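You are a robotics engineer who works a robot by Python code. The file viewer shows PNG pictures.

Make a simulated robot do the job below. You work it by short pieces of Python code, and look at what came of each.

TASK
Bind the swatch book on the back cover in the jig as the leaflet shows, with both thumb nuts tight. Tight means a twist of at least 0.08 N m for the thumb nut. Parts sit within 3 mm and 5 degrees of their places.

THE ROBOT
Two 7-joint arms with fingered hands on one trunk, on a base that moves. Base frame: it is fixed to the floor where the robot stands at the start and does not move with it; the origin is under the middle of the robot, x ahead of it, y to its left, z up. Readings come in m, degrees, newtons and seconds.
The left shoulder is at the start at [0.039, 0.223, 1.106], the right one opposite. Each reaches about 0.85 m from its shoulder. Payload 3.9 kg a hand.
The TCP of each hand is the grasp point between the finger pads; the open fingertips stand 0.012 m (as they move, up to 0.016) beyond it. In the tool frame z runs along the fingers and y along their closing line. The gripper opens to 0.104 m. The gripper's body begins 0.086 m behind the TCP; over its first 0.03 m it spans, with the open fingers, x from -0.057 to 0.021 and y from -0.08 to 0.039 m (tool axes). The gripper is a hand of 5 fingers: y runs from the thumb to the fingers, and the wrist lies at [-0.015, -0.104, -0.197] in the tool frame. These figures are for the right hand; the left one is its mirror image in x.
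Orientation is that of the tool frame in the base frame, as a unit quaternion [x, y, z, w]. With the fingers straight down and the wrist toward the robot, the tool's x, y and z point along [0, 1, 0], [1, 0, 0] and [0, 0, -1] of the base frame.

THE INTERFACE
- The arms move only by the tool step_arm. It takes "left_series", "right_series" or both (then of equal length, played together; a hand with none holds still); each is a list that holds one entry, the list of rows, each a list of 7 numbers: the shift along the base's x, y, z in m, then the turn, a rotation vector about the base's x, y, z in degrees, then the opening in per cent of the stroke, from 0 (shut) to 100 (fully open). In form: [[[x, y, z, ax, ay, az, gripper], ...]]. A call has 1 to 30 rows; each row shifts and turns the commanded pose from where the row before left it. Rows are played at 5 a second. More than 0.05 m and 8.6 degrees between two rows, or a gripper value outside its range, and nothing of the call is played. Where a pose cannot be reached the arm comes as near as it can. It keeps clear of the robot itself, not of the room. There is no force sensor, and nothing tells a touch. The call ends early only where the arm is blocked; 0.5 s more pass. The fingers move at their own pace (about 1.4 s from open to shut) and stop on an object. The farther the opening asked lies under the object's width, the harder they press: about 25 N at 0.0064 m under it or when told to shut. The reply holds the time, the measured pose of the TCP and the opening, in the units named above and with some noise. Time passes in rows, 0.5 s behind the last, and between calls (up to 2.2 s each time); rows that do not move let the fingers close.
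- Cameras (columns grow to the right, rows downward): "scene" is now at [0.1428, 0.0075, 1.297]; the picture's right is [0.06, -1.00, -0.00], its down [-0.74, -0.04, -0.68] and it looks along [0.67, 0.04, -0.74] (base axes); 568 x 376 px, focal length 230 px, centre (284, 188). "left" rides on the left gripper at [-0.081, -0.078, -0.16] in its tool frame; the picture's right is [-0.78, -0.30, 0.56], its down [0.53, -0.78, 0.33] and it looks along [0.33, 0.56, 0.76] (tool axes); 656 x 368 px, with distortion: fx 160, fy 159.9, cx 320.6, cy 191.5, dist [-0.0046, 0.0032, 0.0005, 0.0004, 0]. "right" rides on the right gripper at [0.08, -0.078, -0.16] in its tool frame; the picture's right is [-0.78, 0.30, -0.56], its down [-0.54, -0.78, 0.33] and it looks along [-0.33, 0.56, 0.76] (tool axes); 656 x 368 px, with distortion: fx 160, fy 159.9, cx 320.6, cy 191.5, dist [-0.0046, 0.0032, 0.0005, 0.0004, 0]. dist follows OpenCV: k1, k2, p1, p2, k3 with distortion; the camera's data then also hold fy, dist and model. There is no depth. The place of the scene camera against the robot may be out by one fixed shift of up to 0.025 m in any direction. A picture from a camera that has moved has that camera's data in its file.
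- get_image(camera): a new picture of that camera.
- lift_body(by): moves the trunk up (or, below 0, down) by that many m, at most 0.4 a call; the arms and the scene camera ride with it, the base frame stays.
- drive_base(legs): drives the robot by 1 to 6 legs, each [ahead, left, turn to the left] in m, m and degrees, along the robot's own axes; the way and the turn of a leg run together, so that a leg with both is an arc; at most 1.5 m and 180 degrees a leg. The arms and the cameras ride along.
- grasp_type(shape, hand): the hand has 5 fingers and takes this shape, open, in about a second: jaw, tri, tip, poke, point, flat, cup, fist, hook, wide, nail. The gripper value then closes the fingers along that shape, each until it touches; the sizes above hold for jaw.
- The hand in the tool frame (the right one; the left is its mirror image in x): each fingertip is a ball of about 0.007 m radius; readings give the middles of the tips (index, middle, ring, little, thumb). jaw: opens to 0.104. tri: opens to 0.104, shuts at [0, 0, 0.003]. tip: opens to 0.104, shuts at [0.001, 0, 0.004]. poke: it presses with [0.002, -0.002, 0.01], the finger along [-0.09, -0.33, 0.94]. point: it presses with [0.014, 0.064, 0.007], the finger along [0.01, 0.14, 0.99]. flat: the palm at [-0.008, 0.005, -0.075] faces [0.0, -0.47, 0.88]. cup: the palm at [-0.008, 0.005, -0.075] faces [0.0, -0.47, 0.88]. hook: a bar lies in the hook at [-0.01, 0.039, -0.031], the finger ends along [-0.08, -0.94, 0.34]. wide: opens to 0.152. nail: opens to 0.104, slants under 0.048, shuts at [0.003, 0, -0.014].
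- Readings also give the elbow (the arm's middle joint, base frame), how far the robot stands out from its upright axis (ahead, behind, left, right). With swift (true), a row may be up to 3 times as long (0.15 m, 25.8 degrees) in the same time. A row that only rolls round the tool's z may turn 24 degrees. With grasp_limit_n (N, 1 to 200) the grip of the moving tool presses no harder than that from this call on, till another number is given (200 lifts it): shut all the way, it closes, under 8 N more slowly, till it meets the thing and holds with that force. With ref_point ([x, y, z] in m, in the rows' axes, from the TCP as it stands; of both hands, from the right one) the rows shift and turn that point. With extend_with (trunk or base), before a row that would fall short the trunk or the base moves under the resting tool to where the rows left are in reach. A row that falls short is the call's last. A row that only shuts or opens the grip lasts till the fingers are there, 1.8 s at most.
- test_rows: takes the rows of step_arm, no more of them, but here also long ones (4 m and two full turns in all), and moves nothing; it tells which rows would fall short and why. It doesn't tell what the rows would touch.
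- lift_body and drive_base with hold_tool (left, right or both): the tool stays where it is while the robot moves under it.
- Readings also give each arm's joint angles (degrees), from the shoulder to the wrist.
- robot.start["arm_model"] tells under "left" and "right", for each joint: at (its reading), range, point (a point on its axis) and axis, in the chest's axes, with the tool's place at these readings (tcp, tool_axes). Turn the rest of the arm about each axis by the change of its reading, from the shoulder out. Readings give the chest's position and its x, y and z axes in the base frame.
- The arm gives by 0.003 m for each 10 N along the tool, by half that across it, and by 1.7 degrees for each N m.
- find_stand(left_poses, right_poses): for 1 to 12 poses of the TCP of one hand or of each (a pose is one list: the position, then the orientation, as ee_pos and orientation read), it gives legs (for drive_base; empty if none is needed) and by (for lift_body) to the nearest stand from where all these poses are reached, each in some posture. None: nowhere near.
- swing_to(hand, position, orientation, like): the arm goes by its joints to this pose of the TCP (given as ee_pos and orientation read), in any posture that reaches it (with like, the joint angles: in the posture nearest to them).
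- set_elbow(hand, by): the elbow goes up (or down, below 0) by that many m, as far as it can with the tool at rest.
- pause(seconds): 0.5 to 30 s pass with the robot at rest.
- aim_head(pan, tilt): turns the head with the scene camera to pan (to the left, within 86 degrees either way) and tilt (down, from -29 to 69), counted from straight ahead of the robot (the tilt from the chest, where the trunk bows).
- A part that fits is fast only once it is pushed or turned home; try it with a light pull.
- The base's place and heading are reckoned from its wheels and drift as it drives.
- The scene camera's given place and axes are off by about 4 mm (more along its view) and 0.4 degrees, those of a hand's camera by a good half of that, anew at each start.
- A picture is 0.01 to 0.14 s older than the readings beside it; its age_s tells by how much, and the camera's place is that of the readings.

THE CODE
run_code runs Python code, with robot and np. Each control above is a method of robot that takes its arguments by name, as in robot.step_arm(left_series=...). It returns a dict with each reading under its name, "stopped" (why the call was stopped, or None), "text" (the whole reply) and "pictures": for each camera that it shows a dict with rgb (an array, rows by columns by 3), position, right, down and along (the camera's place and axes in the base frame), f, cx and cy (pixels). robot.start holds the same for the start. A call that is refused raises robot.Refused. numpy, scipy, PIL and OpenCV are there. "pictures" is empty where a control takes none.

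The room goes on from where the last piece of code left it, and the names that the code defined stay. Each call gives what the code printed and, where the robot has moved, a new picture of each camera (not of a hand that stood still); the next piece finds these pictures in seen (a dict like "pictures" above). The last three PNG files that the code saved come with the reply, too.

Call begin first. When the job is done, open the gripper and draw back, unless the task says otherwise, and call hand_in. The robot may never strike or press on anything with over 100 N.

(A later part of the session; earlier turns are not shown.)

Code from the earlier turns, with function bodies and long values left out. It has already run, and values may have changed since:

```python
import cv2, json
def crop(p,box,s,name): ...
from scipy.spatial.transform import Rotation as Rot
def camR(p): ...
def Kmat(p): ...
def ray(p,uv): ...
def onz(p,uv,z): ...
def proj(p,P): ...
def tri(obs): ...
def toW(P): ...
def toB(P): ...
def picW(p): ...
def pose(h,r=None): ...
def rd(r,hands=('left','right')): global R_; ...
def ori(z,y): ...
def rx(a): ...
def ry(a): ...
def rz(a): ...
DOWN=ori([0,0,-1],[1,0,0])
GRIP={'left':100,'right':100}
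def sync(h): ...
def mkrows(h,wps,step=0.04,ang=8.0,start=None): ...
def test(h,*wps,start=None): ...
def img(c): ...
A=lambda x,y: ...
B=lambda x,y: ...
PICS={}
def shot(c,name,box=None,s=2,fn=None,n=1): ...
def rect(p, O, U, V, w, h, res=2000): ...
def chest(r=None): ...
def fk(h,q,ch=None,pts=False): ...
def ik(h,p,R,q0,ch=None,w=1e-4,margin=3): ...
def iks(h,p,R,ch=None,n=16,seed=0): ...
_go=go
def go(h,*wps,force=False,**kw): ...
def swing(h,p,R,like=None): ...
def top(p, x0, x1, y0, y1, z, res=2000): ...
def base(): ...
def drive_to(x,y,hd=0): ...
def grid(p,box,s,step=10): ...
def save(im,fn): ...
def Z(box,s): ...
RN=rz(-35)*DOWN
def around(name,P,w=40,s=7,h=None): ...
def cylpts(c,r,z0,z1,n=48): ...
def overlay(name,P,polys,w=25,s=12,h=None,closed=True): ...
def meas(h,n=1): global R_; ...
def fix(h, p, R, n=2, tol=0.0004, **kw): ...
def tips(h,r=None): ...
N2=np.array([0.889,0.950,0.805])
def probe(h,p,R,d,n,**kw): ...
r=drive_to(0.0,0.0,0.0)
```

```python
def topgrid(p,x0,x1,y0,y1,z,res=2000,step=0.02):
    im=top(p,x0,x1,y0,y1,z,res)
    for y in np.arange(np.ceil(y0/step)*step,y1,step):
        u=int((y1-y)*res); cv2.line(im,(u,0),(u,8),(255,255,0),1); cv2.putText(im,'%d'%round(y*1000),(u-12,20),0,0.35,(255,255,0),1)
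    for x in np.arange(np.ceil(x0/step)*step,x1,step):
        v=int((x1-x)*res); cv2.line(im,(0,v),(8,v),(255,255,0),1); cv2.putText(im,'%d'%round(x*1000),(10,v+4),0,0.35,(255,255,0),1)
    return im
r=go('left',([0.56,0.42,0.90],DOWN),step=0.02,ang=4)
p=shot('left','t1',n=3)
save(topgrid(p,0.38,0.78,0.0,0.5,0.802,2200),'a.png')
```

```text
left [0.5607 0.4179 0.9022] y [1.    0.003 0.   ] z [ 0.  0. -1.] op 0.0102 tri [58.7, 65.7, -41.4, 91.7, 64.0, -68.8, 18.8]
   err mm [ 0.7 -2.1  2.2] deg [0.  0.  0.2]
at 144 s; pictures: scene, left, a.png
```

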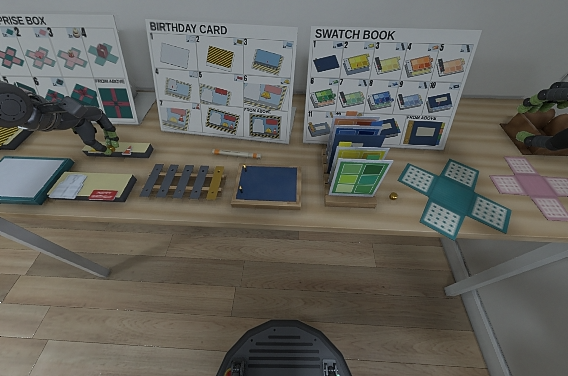

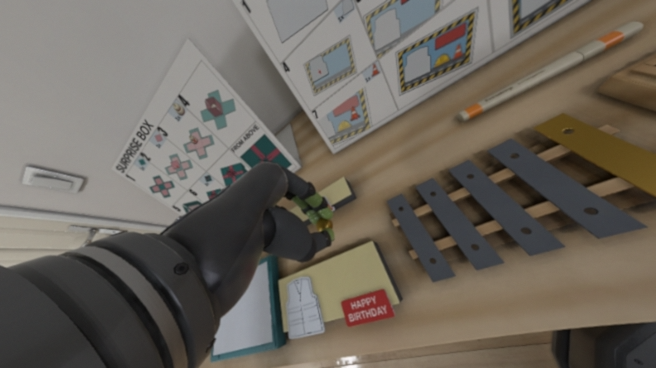

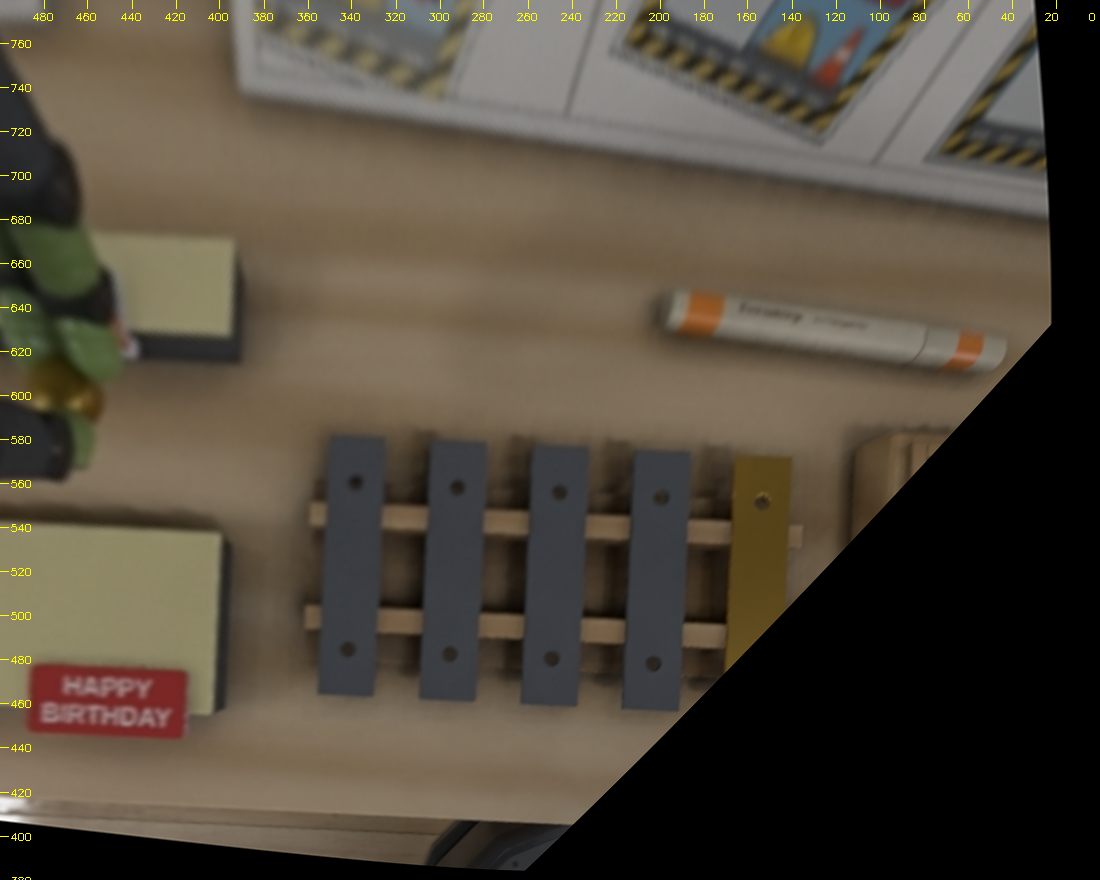

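```python
r=go('left',([0.645,0.31,0.88],DOWN),([0.645,0.31,0.83],DOWN),step=0.02)
fix('left',np.array([0.645,0.31,0.82]),DOWN)
probe('left',[0.645,0.31,0.815],DOWN,[0,0,-0.001],4)
shot('left','n8',n=2)
save(overlay('n8',pose('left')[0],[t[None] for t in tips('left')],w=35,s=10),'a.png')
```

```text
left [0.6453 0.308  0.8312] y [1.    0.003 0.   ] z [ 0.  0. -1.] op 0.009 tri [63.4, 43.7, -49.7, 77.9, 48.3, -66.3, 25.8]
   err mm [ 0.3 -2.   1.2] deg [0.  0.  0.2]
fix [0.6466 0.3104 0.8198] err [ 1.6  0.4 -0.2] [ 0.06 -0.1  -0.3 ]
[0.645 0.31  0.815] err [ 1.5  0.6 -0.2] [ 0.1 -0.1 -0.3] tips z [0.8111 0.8105 0.8111] 0.009
[0.645 0.31  0.814] err [1.5 0.5 0.8] [ 0.1 -0.1 -0.3] tips z [0.8111 0.8105 0.8111] 0.009
[0.645 0.31  0.813] err [ 0.8  0.7 -0.2] [ 0.1 -0.1 -0.3] tips z [0.8091 0.8085 0.8091] 0.009
[0.645 0.31  0.812] err [0.7 1.  0.8] [ 0.1 -0.1 -0.3] tips z [0.8091 0.8085 0.8091] 0.0095
at 153 s; pictures: scene, left, a.png
```

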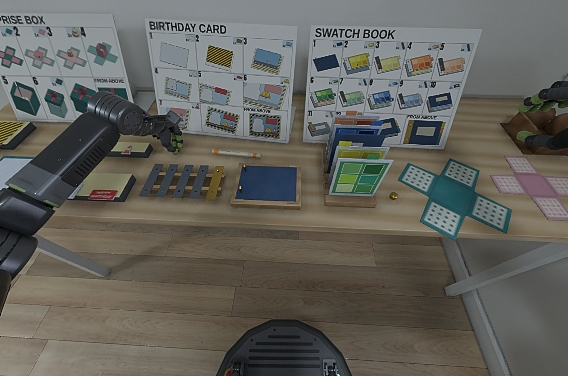

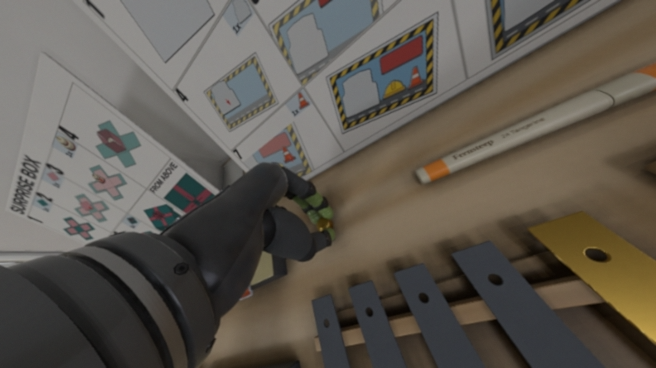

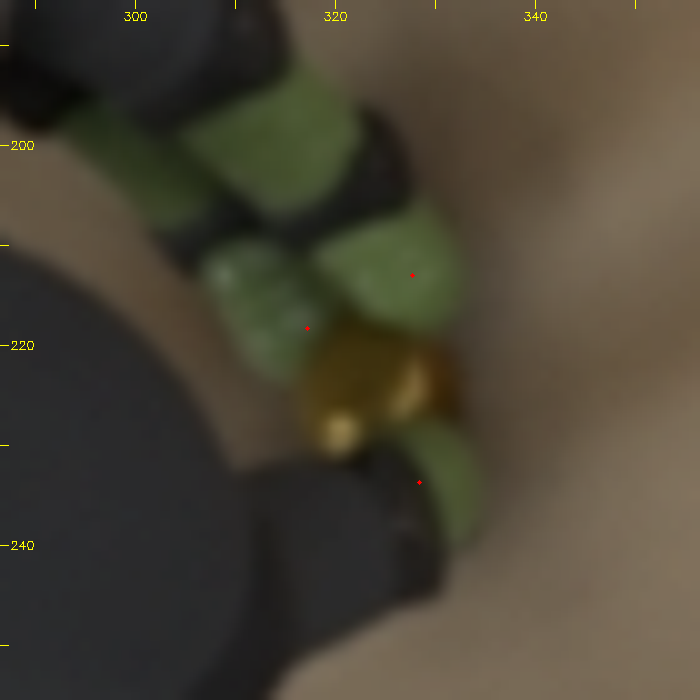

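```python
r=_go('left',([0.645,0.31,0.8128],DOWN),(None,None,33),quiet=True)
r=go('left',([0.645,0.31,0.85],DOWN),step=0.008)
r=go('left',([0.62,0.40,0.87],DOWN),step=0.03)
p=shot('left','n9',n=3)
NUT2=np.array([0.646,0.311,0.806])
save(overlay('n9',NUT2,cylpts(NUT2,0.009,0.801,0.811),w=25,s=10),'a.png')
```

```text
left [0.6449 0.3117 0.8501] y [ 1.    -0.005  0.002] z [ 0.002  0.001 -1.   ] op 0.0333 tri [65.4, 44.5, -50.0, 78.3, 50.1, -67.8, 24.8]
   err mm [-0.1  1.7  0.1] deg [ 0.1 -0.1 -0.3]
left [0.6196 0.4013 0.87  ] y [ 1.    -0.005  0.002] z [ 0.002  0.001 -1.   ] op 0.0333 tri [63.4, 54.2, -45.1, 77.5, 59.1, -66.4, 14.2]
   err mm [-0.4  1.3 -0. ] deg [ 0.1 -0.1 -0.3]
at 158 s; pictures: scene, left, a.png
```

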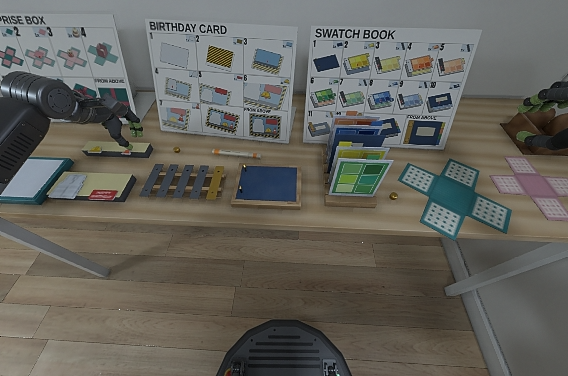

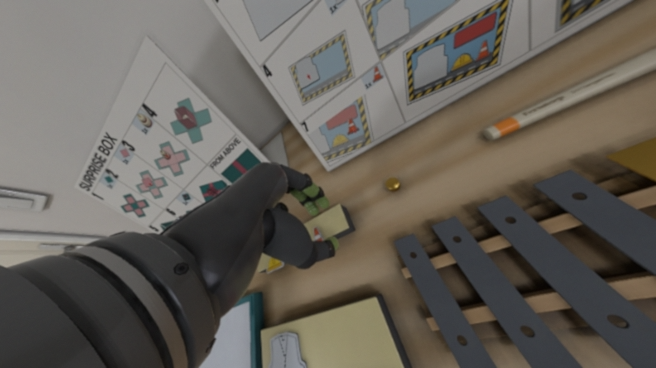

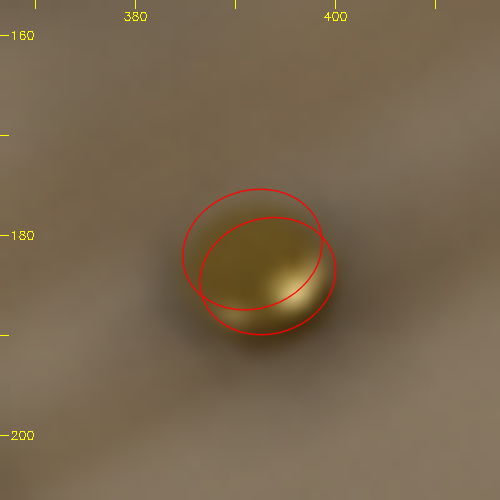

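```python
def Rgrasp(al): a=np.radians(al); return ori([0,np.sin(a),-np.cos(a)],[1,0,0])
def Rplace(al,th): a=np.radians(al); return rx(-th)*ori([np.sin(a),np.cos(a),0],[0,0,-1])
for al in(45,60):
    print('alpha',al)
    print(' grasp'); iks('right',[0.52,-0.21,0.935],Rgrasp(al),n=10)
    print(' grasp far'); iks('right',[0.62,-0.21,0.935],Rgrasp(al),n=10)
    print(' place'); iks('right',[0.475,-0.03,0.865],Rplace(al,15),n=10)
```

```text
alpha 45
 grasp
[  37.   49.  -17.  109. -107.   64. -134.] margin 35.0 elbow [ 0.17 -0.48  0.93]
[  40.   54.  -23.  109. -104.   59. -133.] margin 35.0 elbow [ 0.17 -0.49  0.95]
[  55.   65.  -47.  109.  -97.   45. -129.] margin 35.0 elbow [ 0.17 -0.52  1.02]
[ 35.  42. -10. 109.  70. -71.  43.] margin 35.0 elbow [ 0.18 -0.45  0.9 ]
[  79.   70.  -77.  109.  -91.   34. -128.] margin 35.0 elbow [ 0.17 -0.54  1.07]
[  91.   70.  -92.  109.  -88.   29. -128.] margin 35.0 elbow [ 0.17 -0.54  1.09]
 grasp far
[ 49.  28. -10.  85.  63. -76.  29.] margin 39.0 elbow [ 0.26 -0.38  0.91]
[  65.   49.  -51.   85.  -93.   50. -143.] margin 29.0 elbow [ 0.24 -0.47  1.  ]
[  85.   55.  -81.   85.  -77.   36. -145.] margin 27.0 elbow [ 0.24 -0.49  1.07]
[  54.   39.  -27.   85. -106.   64. -146.] margin 26.0 elbow [ 0.25 -0.44  0.95]
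[  52.   36.  -22.   85. -109.   67. -147.] margin 25.0 elbow [ 0.25 -0.42  0.94]
[  50.    9.   12.   85. -137.   92. -163.] margin 9.0 elbow [ 0.28 -0.29  0.89]
 place
[  63.   38.  -77.  126.   32.  -69. -143.] margin 18.0 elbow [ 0.27 -0.42  0.97]
[  60.   38.  -74.  126. -149.   71.   35.] margin 15.0 elbow [ 0.27 -0.42  0.95]
[  38.   27.  -49.  126. -154.   82.   14.] margin 10.0 elbow [ 0.21 -0.37  0.86]
[  36.   25.  -46.  126. -155.   83.   11.] margin 9.0 elbow [ 0.2  -0.36  0.85]
[ 22.   8. -29. 126.  16. -92. 169.] margin 3.0 elbow [ 0.15 -0.27  0.8 ]
[  25.   13.  -33.  126. -161.   90.   -5.] margin 3.0 elbow [ 0.16 -0.3   0.81]
alpha 60
 grasp
[ 28.  42.  -6. 106.  82. -61.  39.] margin 38.0 elbow [ 0.15 -0.45  0.89]
[  30.   51.  -15.  106.  -92.   51. -141.] margin 31.0 elbow [ 0.15 -0.48  0.92]
[  29.   46.  -10.  106.  -95.   56. -141.] margin 31.0 elbow [ 0.15 -0.47  0.9 ]
[  43.   64.  -39.  106.  -79.   35. -143.] margin 29.0 elbow [ 0.15 -0.53  0.99]
[  67.   71.  -71.  106.  -63.   23. -151.] margin 21.0 elbow [ 0.15 -0.54  1.05]
[  32.   10.   20.  105. -120.   94. -153.] margin 19.0 elbow [ 0.2  -0.3   0.83]
 grasp far
[ 45.  27.  -6.  81.  75. -70.  27.] margin 45.0 elbow [ 0.24 -0.38  0.89]
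[  47.   36.  -19.   81.  -95.   59. -152.] margin 20.0 elbow [ 0.23 -0.42  0.92]
[  46.   34.  -15.   81.  -98.   62. -152.] margin 20.0 elbow [ 0.23 -0.41  0.91]
[  56.   48.  -41.   81.  -79.   46. -153.] margin 19.0 elbow [ 0.23 -0.47  0.97]
[  68.   54.  -63.   81.  -63.   36. -158.] margin 14.0 elbow [ 0.23 -0.49  1.02]
[  49.    2.   26.   81. -134.   94. -167.] margin 5.0 elbow [ 0.28 -0.26  0.88]
 place
[  57.   30.  -76.  127.   15.  -86. -131.] margin 17.0 elbow [ 0.27 -0.38  0.93]
[  6. -20. -21. 127. -16. -85. 152.] margin 3.0 elbow [ 0.06 -0.12  0.8 ]
[  69.   31.  -88.  127. -161.   82.   59.] margin 3.0 elbow [ 0.3  -0.39  0.98]
[  69.   31.  -88.  127. -161.   82.   59.] margin 3.0 elbow [ 0.3  -0.39  0.98]
[  69.   31.  -88.  127. -161.   82.   59.] margin 3.0 elbow [ 0.3  -0.39  0.97]
[  69.   31.  -88.  127. -161.   82.   59.] margin 3.0 elbow [ 0.3  -0.39  0.98]
at 158 s; pictures: none, as the robot has not moved
```

```python
sync('right')
r=robot.grasp_type(shape='tri',hand='right'); R_=r; GRIP['right']=100
r=go('right',([0.45,-0.36,1.06],Rgrasp(45),10))
r=go('right',([0.45,-0.22,1.10],Rgrasp(45),10))
test('right',([0.44,-0.02,1.04],Rplace(45,15)),([0.475,-0.03,0.87],Rplace(45,15)))
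```

```text
right [ 0.4491 -0.3595  1.0608] y [1.    0.    0.002] z [ 0.001  0.705 -0.709] op 0.0096 tri [-22.2, 88.8, 44.4, 104.9, -59.0, 57.3, -154.1]
   err mm [-0.9  0.5  0.8] deg [-0.2 -0.1  0. ]
right [ 0.4497 -0.2191  1.1008] y [1.    0.    0.002] z [ 0.001  0.705 -0.709] op 0.0096 tri [-24.5, 105.0, 47.1, 119.4, -67.1, 41.8, -125.5]
   err mm [-0.3  0.9  0.8] deg [-0.2 -0.1  0. ]
right hand would fall short: row 7 (row 7: joint 1, 2 at its end (1 is at the shoulder); short by 0.051 m and 0.0 degrees; another posture of the arm reaches the last pose; with extend_with the robot looks for a place from which the rows are in reach)
right fingertips at the last pose, as now bent (base frame): [[0.57, 0.023, 0.86], [0.554, 0.029, 0.857], [0.515, -0.015, 0.884], [0.502, -0.017, 0.884], [0.56, 0.031, 0.883]]
at 164 s; pictures: scene, right
```

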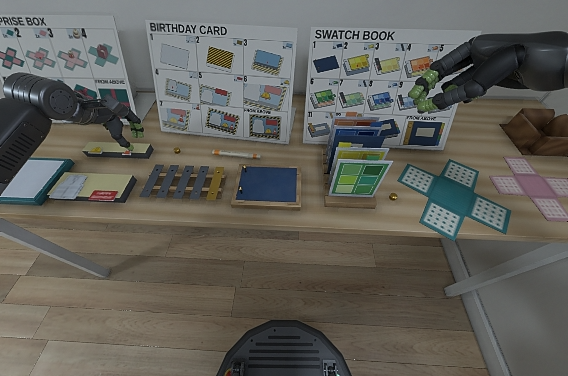

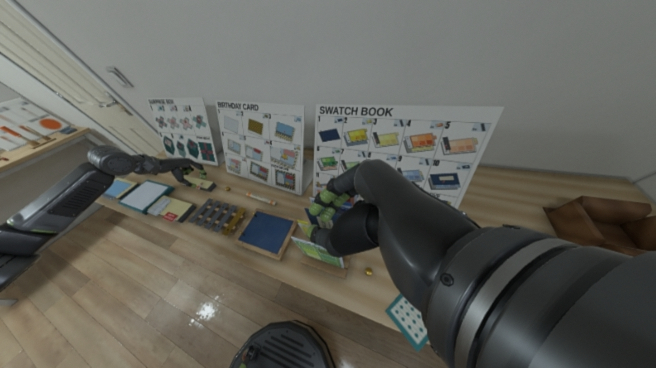

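```python
r=go('right',([0.48,-0.25,1.04],Rgrasp(45),10))
r=robot.lift_body(by=0.08,hold_tool='both'); rd(r); print(r['chest position'],r['chest axes'])
r=robot.set_elbow(hand='right',by=-0.12); rd(r,('right',)); print(toW(r['right_elbow']))
sync('left');sync('right')
test('right',([0.5,-0.21,1.10],Rgrasp(45)),([0.46,-0.02,1.04],Rplace(45,15)),([0.475,-0.03,0.87],Rplace(45,15)))
```

```text
right [ 0.4789 -0.2501  1.0408] y [ 1.    -0.001 -0.001] z [-0.     0.705 -0.709] op 0.0096 tri [-32.9, 103.8, 43.7, 114.3, -64.3, 35.2, -138.4]
   err mm [-1.1 -0.1  0.8] deg [-0.2  0.1 -0.1]
left [0.6217 0.4011 0.8679] y [ 1.    -0.005  0.001] z [ 0.001  0.003 -1.   ] op 0.0333 tri [55.9, 48.8, -49.5, 66.8, 57.8, -54.9, 11.2]
right [ 0.4789 -0.2496  1.0407] y [ 1. -0.  0.] z [ 0.     0.704 -0.711] op 0.0096 tri [-49.9, 107.4, 41.2, 111.4, -61.8, 21.7, -147.6]
[0.102, -0.1532, 1.19] [[0.9177, 0.3962, -0.0297], [-0.3964, 0.9181, 0.0], [0.0273, 0.0117, 0.9996]]
right [ 0.479  -0.2497  1.0413] y [ 1.    -0.003 -0.001] z [ 0.001  0.704 -0.71 ] op 0.0096 tri [-60.8, 104.4, 55.7, 111.6, -69.1, 26.4, -142.5]
[ 0.1133 -0.5472  1.2196]
right hand would fall short: row 7, 8 (row 7: joint 1, 2 at its end (1 is at the shoulder); short by 0.082 m and 0.0 degrees; another posture of the arm reaches the last pose; with extend_with the robot looks for a place from which the rows are in reach)
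right fingertips at the last pose, as now bent (base frame): [[0.571, 0.022, 0.86], [0.555, 0.028, 0.857], [0.516, -0.015, 0.883], [0.503, -0.017, 0.883], [0.561, 0.03, 0.883]]
at 168 s; pictures: scene, right
```

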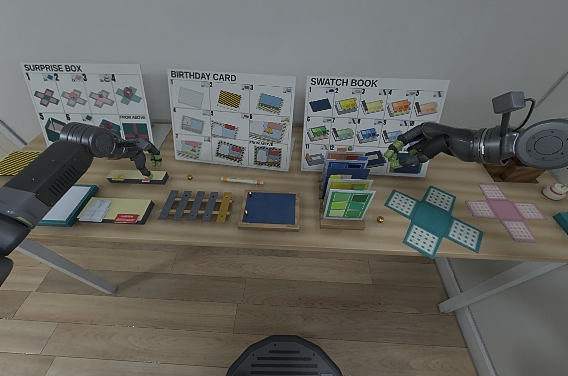

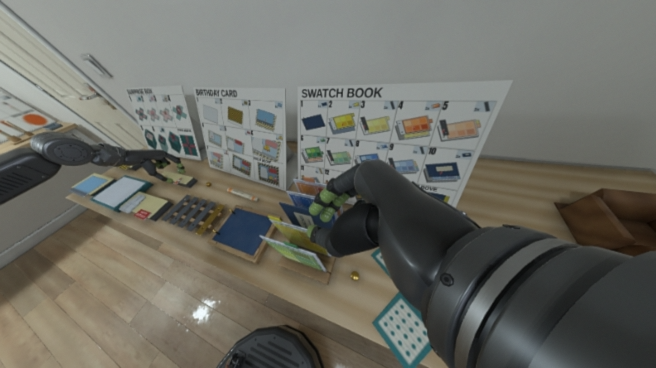

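```python
r=go('right',([0.36,-0.36,1.02],Rgrasp(45),10))
r=robot.set_elbow(hand='right',by=-0.15); rd(r,('right',)); print(toW(r['right_elbow']))
r=go('right',([0.50,-0.27,1.02],Rgrasp(45),10)); print(toW(r['right_elbow']))
test('right',([0.5,-0.21,1.10],Rgrasp(45)),([0.46,-0.02,1.04],Rplace(45,15)),([0.475,-0.03,0.87],Rplace(45,15)))
```

```text
right [ 0.3585 -0.3591  1.02  ] y [1.    0.006 0.002] z [-0.003  0.711 -0.704] op 0.0096 tri [-42.2, 68.2, 49.2, 117.3, -68.4, 54.0, -162.7]
   err mm [-1.5  0.9 -0. ] deg [ 0.3 -0.1  0.4]
right [ 0.3604 -0.3589  1.0222] y [1.    0.003 0.002] z [-0.001  0.712 -0.703] op 0.0096 tri [-0.9, 42.8, 38.4, 117.4, -90.3, 89.6, -155.5]
[ 0.0286 -0.4657  0.9535]
right [ 0.5007 -0.2713  1.0206] y [ 1.     0.002 -0.   ] z [-0.002  0.711 -0.704] op 0.0096 tri [27.9, 40.5, 2.6, 104.4, -105.8, 79.1, -147.5]
   err mm [ 0.7 -1.3  0.6] deg [0.3 0.  0.1]
[ 0.1468 -0.4469  0.97  ]
every row is in reach
right fingertips at the last pose, as now bent (base frame): [[0.571, 0.022, 0.86], [0.555, 0.028, 0.857], [0.516, -0.015, 0.883], [0.503, -0.018, 0.883], [0.56, 0.03, 0.883]]
at 173 s; pictures: scene, right
```

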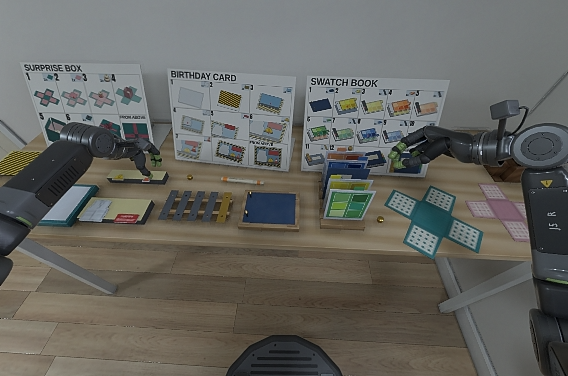

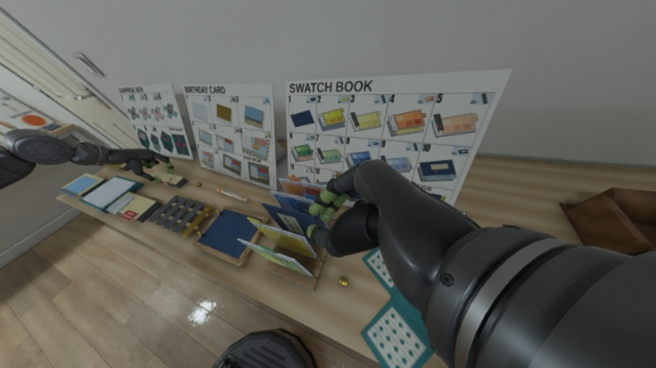

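```python
shot('right','k0',n=3)
r=go('right',([0.50,-0.33,1.0],Rgrasp(45)),([0.52,-0.36,0.93],rz(35)*DOWN)); shot('right','k1',n=3)
r=go('right',([0.60,-0.37,0.88],rz(20)*DOWN)); shot('right','k2',n=3)
r=go('right',([0.50,-0.38,0.91],rz(15)*ry(-40)*DOWN)); shot('right','k3',n=3)
save(np.vstack([np.hstack([grid(PICS[a],(0,0,400,368),1.75,20),grid(PICS[b],(0,0,400,368),1.75,20)]) for a,b in(('k0','k1'),('k2','k3'))]),'a.png')
```

```text
NOT MOVED: right hand would fall short: row 5, 6, 7, 8, 9, 10 (row 5: joint 7 at its end (1 is at the shoulder); short by 0.003 m and 2.0 degrees; another posture of the arm reaches the last pose; with extend_with the robot looks for a place from which the rows are in reach)
Traceback (most recent call last):
  File "code49", line 3, in <module>
    r=go('right',([0.50,-0.33,1.0],Rgrasp(45)),([0.52,-0.36,0.93],rz(35)*DOWN)); shot('right','k1',n=3)
  File "code12", line 9, in go
    print('NOT MOVED:',t['text'].split('\n')[0]); raise RuntimeError('reach')
                                                  ^^^^^^^^^^^^^^^^^^^^^^^^^^^
RuntimeError: reach
at 173 s; pictures: scene
```

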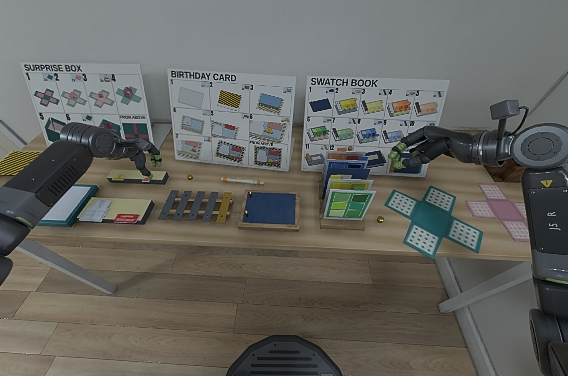

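```python
def trygo(h,*w,**k):
    try: return go(h,*w,**k)
    except RuntimeError: return None
r=trygo('right',([0.53,-0.33,1.0],Rgrasp(35)),([0.56,-0.33,0.91],Rgrasp(20))); shot('right','k1',n=3)
r=trygo('right',([0.62,-0.31,0.90],Rgrasp(35))); shot('right','k2',n=3)
r=trygo('right',([0.52,-0.37,0.92],ry(-35)*Rgrasp(15))); shot('right','k3',n=3)
save(np.vstack([np.hstack([grid(PICS[a],(0,0,400,368),1.75,20),grid(PICS[b],(0,0,400,368),1.75,20)]) for a,b in(('k0','k1'),('k2','k3'))]),'a.png')
```

```text
right [ 0.5589 -0.3318  0.9125] y [1.    0.008 0.002] z [-0.001  0.344 -0.939] op 0.0096 tri [33.9, 40.8, -12.0, 89.4, -124.0, 73.3, -163.5]
   err mm [-1.1 -1.8  2.5] deg [ 0.1 -0.1  0.5]
right [ 0.6197 -0.3103  0.9005] y [ 1.     0.002 -0.007] z [-0.007  0.579 -0.815] op 0.0096 tri [43.6, 34.7, -15.2, 66.7, -111.1, 66.0, -172.5]
   err mm [-0.3 -0.3  0.5] deg [0.4 0.4 0.1]
right [ 0.5191 -0.3699  0.9204] y [0.818 0.003 0.575] z [ 0.553  0.264 -0.79 ] op 0.0096 tri [-1.6, 55.5, -2.3, 107.9, -132.8, 21.8, -158.7]
   err mm [-0.9  0.1  0.4] deg [ 0.2 -0.1  0.3]
at 178 s; pictures: scene, right, a.png
```

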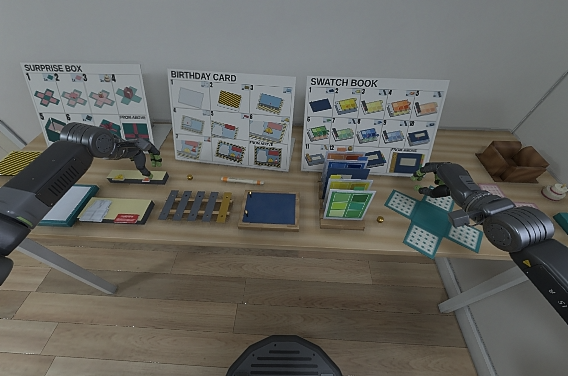

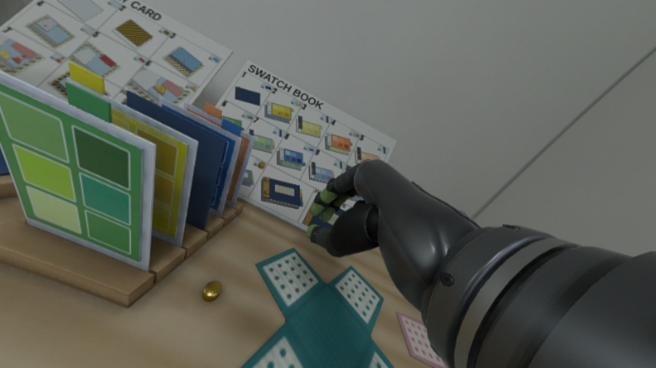

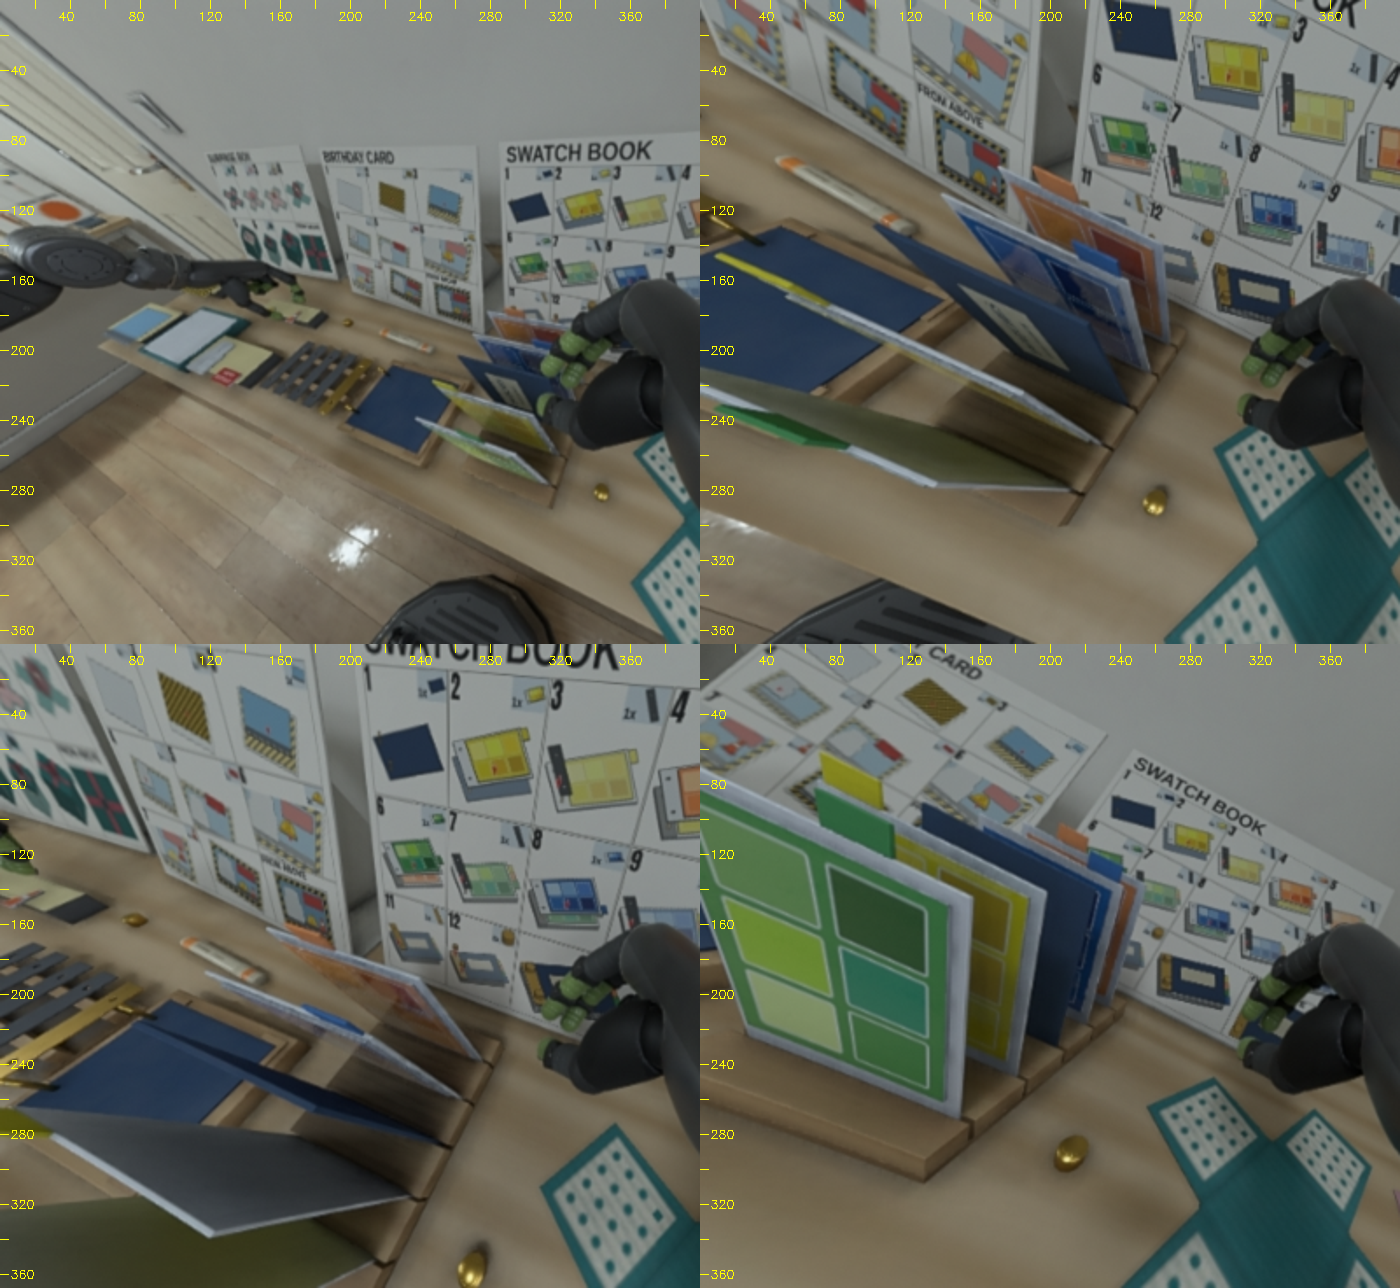

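```python
f0=lambda x,y:(x/1.75-.5,y/1.75-.5); f1=lambda x,y:((x-700)/1.75-.5,y/1.75-.5); f2=lambda x,y:(x/1.75-.5,(y-644)/1.75-.5); f3=lambda x,y:((x-700)/1.75-.5,(y-644)/1.75-.5)
K=PICS
for n,o in dict(greenTR=[('k0',f0(503,452)),('k1',f1(937,485)),('k3',f3(972,897))],yelTR=[('k2',f2(212,1235)),('k3',f3(1046,891))],yelBR=[('k1',f1(1098,443)),('k2',f2(412,1196)),('k3',f3(1020,1076))],
   greenBR=[('k1',f1(1070,490)),('k3',f3(962,1117)),('k0',f0(548,484))],covTL=[('k1',f1(875,226)),('k3',f3(921,804)),('k0',f0(459,357))],covBR=[('k1',f1(1128,405)),('k2',f2(440,1141)),('k3',f3(1060,1047))],
   blueTL=[('k1',f1(943,195)),('k2',f2(207,972))],orTL=[('k1',f1(1002,168)),('k2',f2(268,927))],orTR=[('k1',f1(1165,246)),('k2',f2(421,979)),('k3',f3(1143,884))],orBR=[('k1',f1(1172,345)),('k2',f2(481,1061))]).items():
    print(n,*tri([(K[a],b) for a,b in o]))
```

```text
greenTR [ 0.4622 -0.2298  0.9565] [array([3., 1.]), array([-3. , -3.6]), array([-5. , -2.1])]
yelTR [ 0.4964 -0.2352  0.9575] [array([ 0.2, -0. ]), array([-0.1, -0.1])]
yelBR [ 0.5005 -0.2353  0.8215] [array([2.6, 0.4]), array([-1.1, -0.4]), array([-2. , -0.3])]
greenBR [ 0.4653 -0.2346  0.8226] [array([ 1.3, -0.2]), array([-0.3, -0.4]), array([-0.5,  0.3])]
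covTL [ 0.5403 -0.1283  0.9559] [array([4.4, 2.6]), array([2.6, 0.1]), array([-1.8,  0.1])]
covBR [ 0.5369 -0.2373  0.8205] [array([ 1.1, -0.1]), array([-0. ,  0.3]), array([-1.3, -0.3])]
blueTL [ 0.573  -0.1269  0.9565] [array([0.1, 0. ]), array([-0. , -0.1])]
orTL [ 0.6085 -0.1303  0.9576] [array([-0.1, -0.3]), array([0.2, 0.2])]
orTR [ 0.6043 -0.2383  0.9553] [array([-1.5, -0.3]), array([-0.5, -0.3]), array([1.2, 0.8])]
orBR [ 0.6032 -0.2432  0.8296] [array([-0.3, -0.5]), array([0.4, 0.5])]
at 178 s; pictures: none, as the robot has not moved
```

```python
print(onz(K['k1'],f1(765,243),0.817),onz(K['k2'],f2(155,1013),0.817),onz(K['k2'],f2(55,1087),0.817))
CAMT={}
for h,nm in(('left','t1'),('right','k1')):
    p=PICS[nm]; a,R=p['pose'][h]; CAMT[h]=(R.inv().apply(p['position']-a),R.inv().as_matrix()@camR(p)); print(CAMT[h])
def campic(h,a,R):
    p=dict(PICS['t1' if h=='left' else 'k1']); t,M=CAMT[h]; p['position']=a+R.apply(t); C=R.as_matrix()@M
    p['right'],p['down'],p['along']=C.T; return p
def hand_spheres(h):
    S=[(0,0,0.0,0.014),(-0.005,0.02,-0.025,0.022),(-0.02,0.015,-0.06,0.035),(-0.035,0.005,-0.06,0.028),(0,-0.03,-0.045,0.025),(-0.015,-0.02,-0.10,0.048),(-0.015,-0.06,-0.15,0.048),(-0.015,-0.104,-0.197,0.06),(0.085,-0.085,-0.172,0.038),(0.05,-0.1,-0.19,0.03)]
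    S=np.array(S)
    if h=='left': S[:,0]*=-1
    return S
PN=np.array([0.468,0.083,0.83]);PF=np.array([0.543,0.083,0.83])
def monitor_search(h,cpos,targets,n=4000,zmin=0.845,seed=0,extra=None):
    rng=np.random.default_rng(seed); S=hand_spheres(h); out=[]
    Rs=Rot.random(n*10,random_state=seed); t,M=CAMT[h]
    T=np.array(targets)-cpos
    Q=np.einsum('nij,ki->nkj',Rs.as_matrix()@M,T)
    u=160*Q[...,0]/Q[...,2]+320.6; v=160*Q[...,1]/Q[...,2]+191.5
    if h=='right': u=641-u
    ok=((Q[...,2]>0)&(u>385)&(u<625)&(v>25)&(v<345)).all(1)
    for i in np.where(ok)[0]:
        R=Rs[i]; a=cpos-R.apply(t); C=a+R.apply(S[:,:3])
        over=C[:,0]+S[:,3]>0.39
        if ((C[:,2]-S[:,3])[over]<zmin).any(): continue
        if extra and not extra(C,S[:,3]): continue
        sc=np.hypot(u[i,0]-u[i,1],v[i,0]-v[i,1])
        out.append((np.mean(u[i]),sc,a,R))
    return out
def feas(h,cands,q0,nmax=40):
    res=[]
    for m,sc,a,R in cands[:nmax]:
        q,e=ik(h,a,R,np.array(q0,float),margin=10)
        if e<0.01:
            el=fk(h,q,pts=True)[2]; M=R.as_matrix()
            print(len(res),'u',round(m),'sc',round(sc),a,'y',M[:,1].round(2),'z',M[:,2].round(2),q.round(0),'elb',el[3].round(2),'wr',el[5].round(2)); res.append((a,R,q))
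    return res
tg=[PN,PF,PN+[-0.02,0.012,-0.015],PF+[0.02,0.012,-0.015],PN+[0,-0.03,0.02],PF+[0,-0.03,0.02]]
c=monitor_search('left',np.array([0.47,0.20,0.90]),tg,n=20000,extra=lambda C,r:(C[:,1]-r>0.135).all())
c.sort(key=lambda x:-x[0]); print(len(c))
res=feas('left',c[::max(1,len(c)//40)],R_['left_joint angles'])
```

```text
[0.5501 0.104  0.817 ] [0.5513 0.1118 0.817 ] [0.4748 0.1106 0.817 ]
(array([-0.0802, -0.0796, -0.1591]), array([[-0.7761,  0.5347,  0.3341],
       [-0.2944, -0.7759,  0.5579],
       [ 0.5575,  0.3346,  0.7597]]))
(array([ 0.0817, -0.0776, -0.1585]), array([[-0.7776, -0.5329, -0.3335],
       [ 0.2951, -0.778 ,  0.5548],
       [-0.5551,  0.333 ,  0.7623]]))
0
at 178 s; pictures: none, as the robot has not moved
```

```python
PN=np.array([0.474,0.095,0.835]);PF=np.array([0.549,0.095,0.835])
tg=[PN,PF,PN+[-0.018,0.012,-0.012],PF+[0.018,0.012,-0.012],PN+[0,-0.02,0.015],PF+[0,-0.02,0.015]]
for cp in([0.39,0.18,0.90],[0.36,0.14,0.91],[0.42,0.22,0.92]):
    c=monitor_search('left',np.array(cp),tg,n=40000,extra=lambda C,r:((C[:,1]-r>0.125)|(C[:,0]+r<0.40)).all())
    c.sort(key=lambda x:-x[0]); print(cp,len(c))
    res=feas('left',c[::max(1,len(c)//14)],R_['left_joint angles'],14)
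```

```text
[0.39, 0.18, 0.9] 437
0 u 541 sc 138 [0.3681 0.0361 0.77  ] y [-0.05  0.31 -0.95] z [ 0.36 -0.88 -0.31] [  5.  30. -34. 115.  41. -67. 150.] elb [0.06 0.37 0.9 ] wr [0.29 0.17 0.93]
1 u 518 sc 137 [0.3649 0.0037 0.8202] y [-0.04  0.01 -1.  ] z [ 0.34 -0.94 -0.02] [  5.  32. -34. 115.  58. -54. 144.] elb [0.05 0.37 0.9 ] wr [0.29 0.18 0.93]
2 u 505 sc 118 [0.373  0.0334 0.7723] y [ 0.13  0.27 -0.95] z [ 0.3  -0.93 -0.22] [  6.  35. -38. 113.  44. -54. 141.] elb [0.06 0.39 0.91] wr [0.29 0.18 0.91]
3 u 497 sc 99 [0.5843 0.1743 0.9173] y [ 0.32 -0.51  0.8 ] z [ 0.86 -0.2  -0.48] [ 18.  39. -30.  97.  35.   4. -15.] elb [0.11 0.41 0.94] wr [0.39 0.28 0.93]
4 u 490 sc 96 [0.5841 0.173  0.919 ] y [ 0.32 -0.58  0.75] z [ 0.86 -0.16 -0.48] [ 18.  39. -30.  98.  31.   1. -16.] elb [0.11 0.41 0.94] wr [0.39 0.28 0.94]
5 u 485 sc 94 [0.5851 0.1763 0.9018] y [ 0.39 -0.41  0.82] z [ 0.82 -0.26 -0.52] [ 18.  39. -31.  94.  39.   5. -11.] elb [0.11 0.41 0.94] wr [0.39 0.28 0.92]
6 u 479 sc 91 [0.5843 0.1707 0.9165] y [ 0.32 -0.63  0.71] z [ 0.86 -0.13 -0.5 ] [ 36.  52. -59.  99. 103.  17. -75.] elb [0.15 0.46 1.01] wr [0.39 0.27 0.95]
7 u 474 sc 87 [0.5826 0.1534 0.9171] y [ 0.27 -0.54  0.8 ] z [ 0.83 -0.3  -0.48] [ 26.  44. -42.  94.  38.  10. -11.] elb [0.14 0.43 0.97] wr [0.4  0.28 0.93]
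8 u 468 sc 84 [0.5826 0.1507 0.9126] y [ 0.28 -0.51  0.81] z [ 0.81 -0.33 -0.49] [ 28.  45. -45.  93.  40.  12.  -9.] elb [0.14 0.43 0.97] wr [0.4  0.28 0.93]
9 u 462 sc 84 [0.5821 0.1467 0.9088] y [ 0.3  -0.41  0.86] z [ 0.78 -0.41 -0.47] [ 30.  45. -49.  90.  42.  18.  -2.] elb [0.15 0.43 0.98] wr [0.41 0.28 0.92]
10 u 454 sc 92 [0.5842 0.1848 0.9192] y [ 0.38 -0.8   0.46] z [ 0.86  0.13 -0.49] [ 20.  39. -31. 105.   5. -19. -10.] elb [0.12 0.41 0.94] wr [0.38 0.25 0.98]
11 u 448 sc 80 [0.5847 0.1759 0.8868] y [ 0.44 -0.61  0.66] z [ 0.77 -0.12 -0.62] [ 21.  40. -33.  98.  28.  -9.  -9.] elb [0.12 0.41 0.95] wr [0.39 0.27 0.95]
12 u 443 sc 75 [0.582  0.1456 0.892 ] y [ 0.37 -0.43  0.82] z [ 0.73 -0.41 -0.54] [ 13.  16.  -5.  90.  98. -32. -86.] elb [0.11 0.3  0.88] wr [0.41 0.28 0.92]
13 u 438 sc 88 [0.5833 0.2032 0.8858] y [ 0.53 -0.71  0.47] z [ 0.76  0.15 -0.63] [ 21.  40. -33. 103.   6. -25.   0.] elb [0.12 0.41 0.95] wr [0.38 0.26 0.97]
[0.36, 0.14, 0.91] 1081
0 u 554 sc 111 [0.3703 0.0118 0.7632] y [-0.13  0.4  -0.9 ] z [ 0.55 -0.73 -0.41] [ -9.  -4. -17. 117.   7. -82. 137.] elb [-0.02  0.18  0.86] wr [0.26 0.11 0.94]
1 u 530 sc 82 [0.5226 0.2423 0.8754] y [0.54 0.19 0.82] z [ 0.83  0.05 -0.56] [  8.  41. -39. 109. -61. -51. 104.] elb [0.07 0.42 0.93] wr [0.3  0.23 0.9 ]
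2 u 518 sc 82 [0.5356 0.2246 0.8998] y [0.49 0.02 0.87] z [ 0.87  0.02 -0.49] [ -3.   1.   4. 108.  19.  -6. -17.] elb [0.01 0.22 0.86] wr [0.31 0.23 0.91]
3 u 506 sc 85 [0.5231 0.2473 0.9093] y [ 0.72 -0.34  0.61] z [ 0.7   0.42 -0.58] [ 23.  49. -51. 118. -37. -61.  54.] elb [0.12 0.45 0.98] wr [0.31 0.21 0.97]
4 u 497 sc 72 [0.5285 0.2357 0.8862] y [ 0.67 -0.16  0.73] z [ 0.75  0.19 -0.64] [  3.  30. -21. 113. -39. -36.  52.] elb [0.05 0.37 0.9 ] wr [0.31 0.23 0.94]
5 u 491 sc 85 [0.536  0.2143 0.95  ] y [ 0.61 -0.63  0.48] z [ 0.79  0.48 -0.39] [ 30.  48. -55. 119. -37. -58.  34.] elb [0.14 0.44 0.99] wr [0.32 0.2  0.99]
6 u 482 sc 72 [0.534  0.2283 0.9074] y [ 0.67 -0.41  0.62] z [ 0.74  0.33 -0.59] [ 19.  46. -44. 116. -35. -50.  50.] elb [0.11 0.44 0.97] wr [0.32 0.22 0.97]
7 u 474 sc 71 [0.5453 0.1858 0.9508] y [ 0.51 -0.73  0.46] z [ 0.85  0.36 -0.38] [ 24.  45. -47. 118. -34. -44.  25.] elb [0.13 0.43 0.97] wr [0.33 0.2  0.99]
8 u 467 sc 62 [0.5377 0.2098 0.8696] y [0.56 0.17 0.81] z [ 0.83 -0.14 -0.55] [ -3.   2.   3. 105.  24.  -7.  -9.] elb [0.02 0.22 0.86] wr [0.32 0.23 0.89]
9 u 460 sc 64 [0.552  0.1752 0.9108] y [ 0.44 -0.17  0.88] z [ 0.86 -0.18 -0.47] [ 12.  40. -36. 104. 102.  24. -68.] elb [0.09 0.41 0.94] wr [0.34 0.24 0.91]
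10 u 451 sc 62 [0.5455 0.1996 0.9211] y [ 0.6  -0.63  0.49] z [ 0.78  0.34 -0.53] [ 24.  46. -47. 116. -27. -46.  31.] elb [0.13 0.43 0.97] wr [0.33 0.21 0.98]
11 u 444 sc 55 [0.5527 0.171  0.9091] y [ 0.5  -0.54  0.68] z [ 0.82  0.04 -0.58] [  7.  26. -17. 110.   5. -20.  -6.] elb [0.07 0.35 0.89] wr [0.34 0.23 0.96]
12 u 437 sc 53 [0.5513 0.1763 0.8962] y [ 0.55 -0.45  0.7 ] z [ 0.79  0.01 -0.62] [  6.  24. -15. 109.   7. -21.  -3.] elb [0.06 0.34 0.89] wr [0.34 0.24 0.95]
13 u 430 sc 59 [0.5451 0.2011 0.9203] y [ 0.64 -0.69  0.35] z [ 0.74  0.44 -0.51] [ 32.  47. -54. 117. -22. -54.  23.] elb [0.15 0.44 0.99] wr [0.33 0.2  1.  ]
[0.42, 0.22, 0.92] 483
0 u 536 sc 145 [0.351  0.0966 0.7854] y [ 0.01  0.37 -0.93] z [ 0.07 -0.93 -0.37] [ 18.  49. -44. 113.  67. -65. 134.] elb [0.1  0.45 0.97] wr [0.32 0.24 0.95]
1 u 519 sc 141 [0.3483 0.0805 0.8038] y [-0.02  0.25 -0.97] z [ 0.06 -0.97 -0.25] [ 21.  51. -47. 113.  76. -58. 132.] elb [0.11 0.46 0.99] wr [0.32 0.24 0.95]
2 u 509 sc 123 [0.3621 0.1066 0.7721] y [ 0.21  0.37 -0.9 ] z [ 0.02 -0.93 -0.37] [ 15.  49. -42. 111.  63. -59. 121.] elb [0.09 0.45 0.97] wr [0.32 0.25 0.94]
3 u 502 sc 131 [0.3561 0.0592 0.8297] y [-0.17  0.12 -0.98] z [ 0.17 -0.97 -0.15] [ 23.  51. -49. 114.  81. -55. 142.] elb [0.12 0.45 0.99] wr [0.33 0.24 0.96]
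4 u 495 sc 130 [0.3754 0.0302 0.9105] y [-0.4  -0.28 -0.87] z [ 0.35 -0.93  0.14] [ 32.  54. -56. 114. 110. -40. 146.] elb [0.14 0.46 1.01] wr [0.34 0.24 0.98]
5 u 491 sc 114 [0.3692 0.0915 0.7821] y [ 0.11  0.34 -0.93] z [ 0.13 -0.94 -0.33] [ 15.  46. -41. 112.  62. -60. 131.] elb [0.09 0.44 0.96] wr [0.32 0.24 0.94]
6 u 488 sc 127 [0.3547 0.0587 0.8315] y [-0.06  0.08 -1.  ] z [ 0.12 -0.99 -0.08] [ 24.  52. -51. 113.  85. -49. 132.] elb [0.11 0.46 0.99] wr [0.32 0.24 0.95]
7 u 484 sc 108 [0.6036 0.1556 0.9042] y [ 0.32 -0.51  0.8 ] z [ 0.64 -0.5  -0.58] [ 23.  19.  -4.  80. 101. -45. -86.] elb [0.15 0.32 0.9 ] wr [0.45 0.32 0.94]
8 u 480 sc 108 [0.6039 0.176  0.8716] y [ 0.54 -0.38  0.75] z [ 0.58 -0.48 -0.66] [ 22.  27. -14.  80. 104. -32. -72.] elb [0.14 0.35 0.92] wr [0.44 0.32 0.92]
9 u 475 sc 113 [0.6097 0.1907 0.8844] y [ 0.42 -0.69  0.59] z [ 0.68 -0.19 -0.71] [ 29.  41. -33.  88.  87. -20. -64.] elb [0.16 0.42 0.97] wr [0.44 0.31 0.97]
10 u 471 sc 119 [0.3739 0.0319 0.8956] y [-0.26 -0.24 -0.94] z [ 0.3  -0.94  0.16] [ 28.  53. -55. 114. 104. -38. 138.] elb [0.13 0.46 1.01] wr [0.33 0.24 0.97]
11 u 466 sc 104 [0.6066 0.1631 0.9134] y [ 0.2  -0.81  0.55] z [ 0.76 -0.23 -0.61] [ 26.  33. -22.  89.  91. -31. -86.] elb [0.16 0.38 0.94] wr [0.44 0.3  0.98]
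12 u 459 sc 104 [0.606  0.1609 0.9234] y [ 0.14 -0.88  0.46] z [ 0.81 -0.16 -0.56] [ 30.  39. -31.  93.  88. -24. -86.] elb [0.16 0.41 0.96] wr [0.44 0.29 1.  ]
13 u 448 sc 107 [0.6081 0.1971 0.8733] y [ 0.44 -0.77  0.46] z [ 0.65 -0.08 -0.76] [ 54.  53. -73.  89.  49.  -6. -10.] elb [0.2  0.46 1.06] wr [0.44 0.3  0.98]
at 178 s; pictures: none, as the robot has not moved
```

```python
def campose(h,cpos,R): return np.array(cpos)-R.apply(CAMT[h][0]),R
RM=ori([0.80,-0.25,-0.52],[0.39,-0.41,0.82])
views={'m0':([0.60,0.36,0.90],DOWN),'m1':([0.58,0.25,0.875],DOWN),'m2':([0.53,0.22,0.875],rz(25)*DOWN),'m3':([0.58,0.20,0.88],rz(-25)*DOWN),
 'm4':([0.56,0.21,0.88],rx(-25)*ry(-15)*DOWN),'m5':campose('left',[0.38,0.24,0.96],ry(-45)*DOWN),'m6':campose('left',[0.36,0.12,0.95],ry(-50)*DOWN),'m7':campose('left',[0.395,0.19,0.925],RM)}
for n,w in views.items():
    r=trygo('left',(w[0],w[1],15),step=0.03,ang=6)
    if r: robot.pause(seconds=0.5); R_=robot.pause(seconds=0.5); shot('left',n,n=3)
ims=[grid(PICS[n],(290,0,656,368),1.1,20) for n in views if n in PICS]
while len(ims)<8: ims.append(ims[0]*0)
save(np.vstack([np.hstack(ims[:4]),np.hstack(ims[4:8])]),'a.png')
```

```text
left [0.5981 0.3599 0.8998] y [1.    0.005 0.004] z [ 0.004 -0.007 -1.   ] op 0.017 tri [55.5, 52.0, -49.1, 80.8, 53.8, -61.6, 22.6]
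   err mm [-1.9 -0.1 -0.2] deg [-0.4 -0.3  0.3]
left [0.5806 0.2511 0.8756] y [ 1.     0.002 -0.   ] z [-0.    -0.007 -1.   ] op 0.0161 tri [52.4, 44.2, -52.1, 91.2, 40.7, -67.7, 39.0]
   err mm [0.6 1.1 0.6] deg [-0.4  0.   0.1]
left [0.5304 0.2208 0.8751] y [0.904 0.427 0.005] z [ 0.009 -0.006 -1.   ] op 0.0161 tri [49.3, 40.1, -53.6, 104.1, 24.8, -90.8, 71.7]
   err mm [0.4 0.8 0.1] deg [-0.3 -0.5  0.3]
left [0.5811 0.2    0.8808] y [ 0.905 -0.426  0.006] z [ 0.005 -0.002 -1.   ] op 0.0161 tri [56.6, 42.5, -55.5, 87.6, 56.9, -60.4, 12.3]
   err mm [ 1.1 -0.   0.8] deg [-0.1 -0.3 -0.2]
left [0.5587 0.2113 0.8805] y [0.966 0.111 0.234] z [ 0.259 -0.414 -0.873] op 0.0161 tri [32.3, 49.4, -39.1, 102.4, 36.4, -42.5, 55.1]
   err mm [-1.3  1.3  0.5] deg [-0.4 -0.   0. ]
left [0.5475 0.3215 0.9028] y [ 0.705 -0.002  0.709] z [ 0.709 -0.001 -0.705] op 0.0161 tri [4.8, 47.3, -16.4, 108.5, -18.4, -27.2, 65.4]
   err mm [-1.3  1.3 -1. ] deg [ 0.  -0.2 -0.1]
left [0.5313 0.2001 0.9084] y [ 0.645 -0.004  0.764] z [ 0.764  0.002 -0.645] op 0.0161 tri [5.0, 29.7, -23.0, 115.3, -34.5, -36.3, 60.7]
   err mm [-1.8 -0.2 -0.3] deg [ 0.2  0.2 -0.1]
left [0.5902 0.1886 0.9258] y [ 0.395 -0.421  0.816] z [ 0.811 -0.258 -0.526] op 0.0161 tri [18.6, 39.3, -27.2, 96.2, -31.9, 2.4, 60.6]
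   err mm [0.1 1.8 0.8] deg [ 0.2 -0.2 -0.5]
at 201 s; pictures: scene, left, a.png
```

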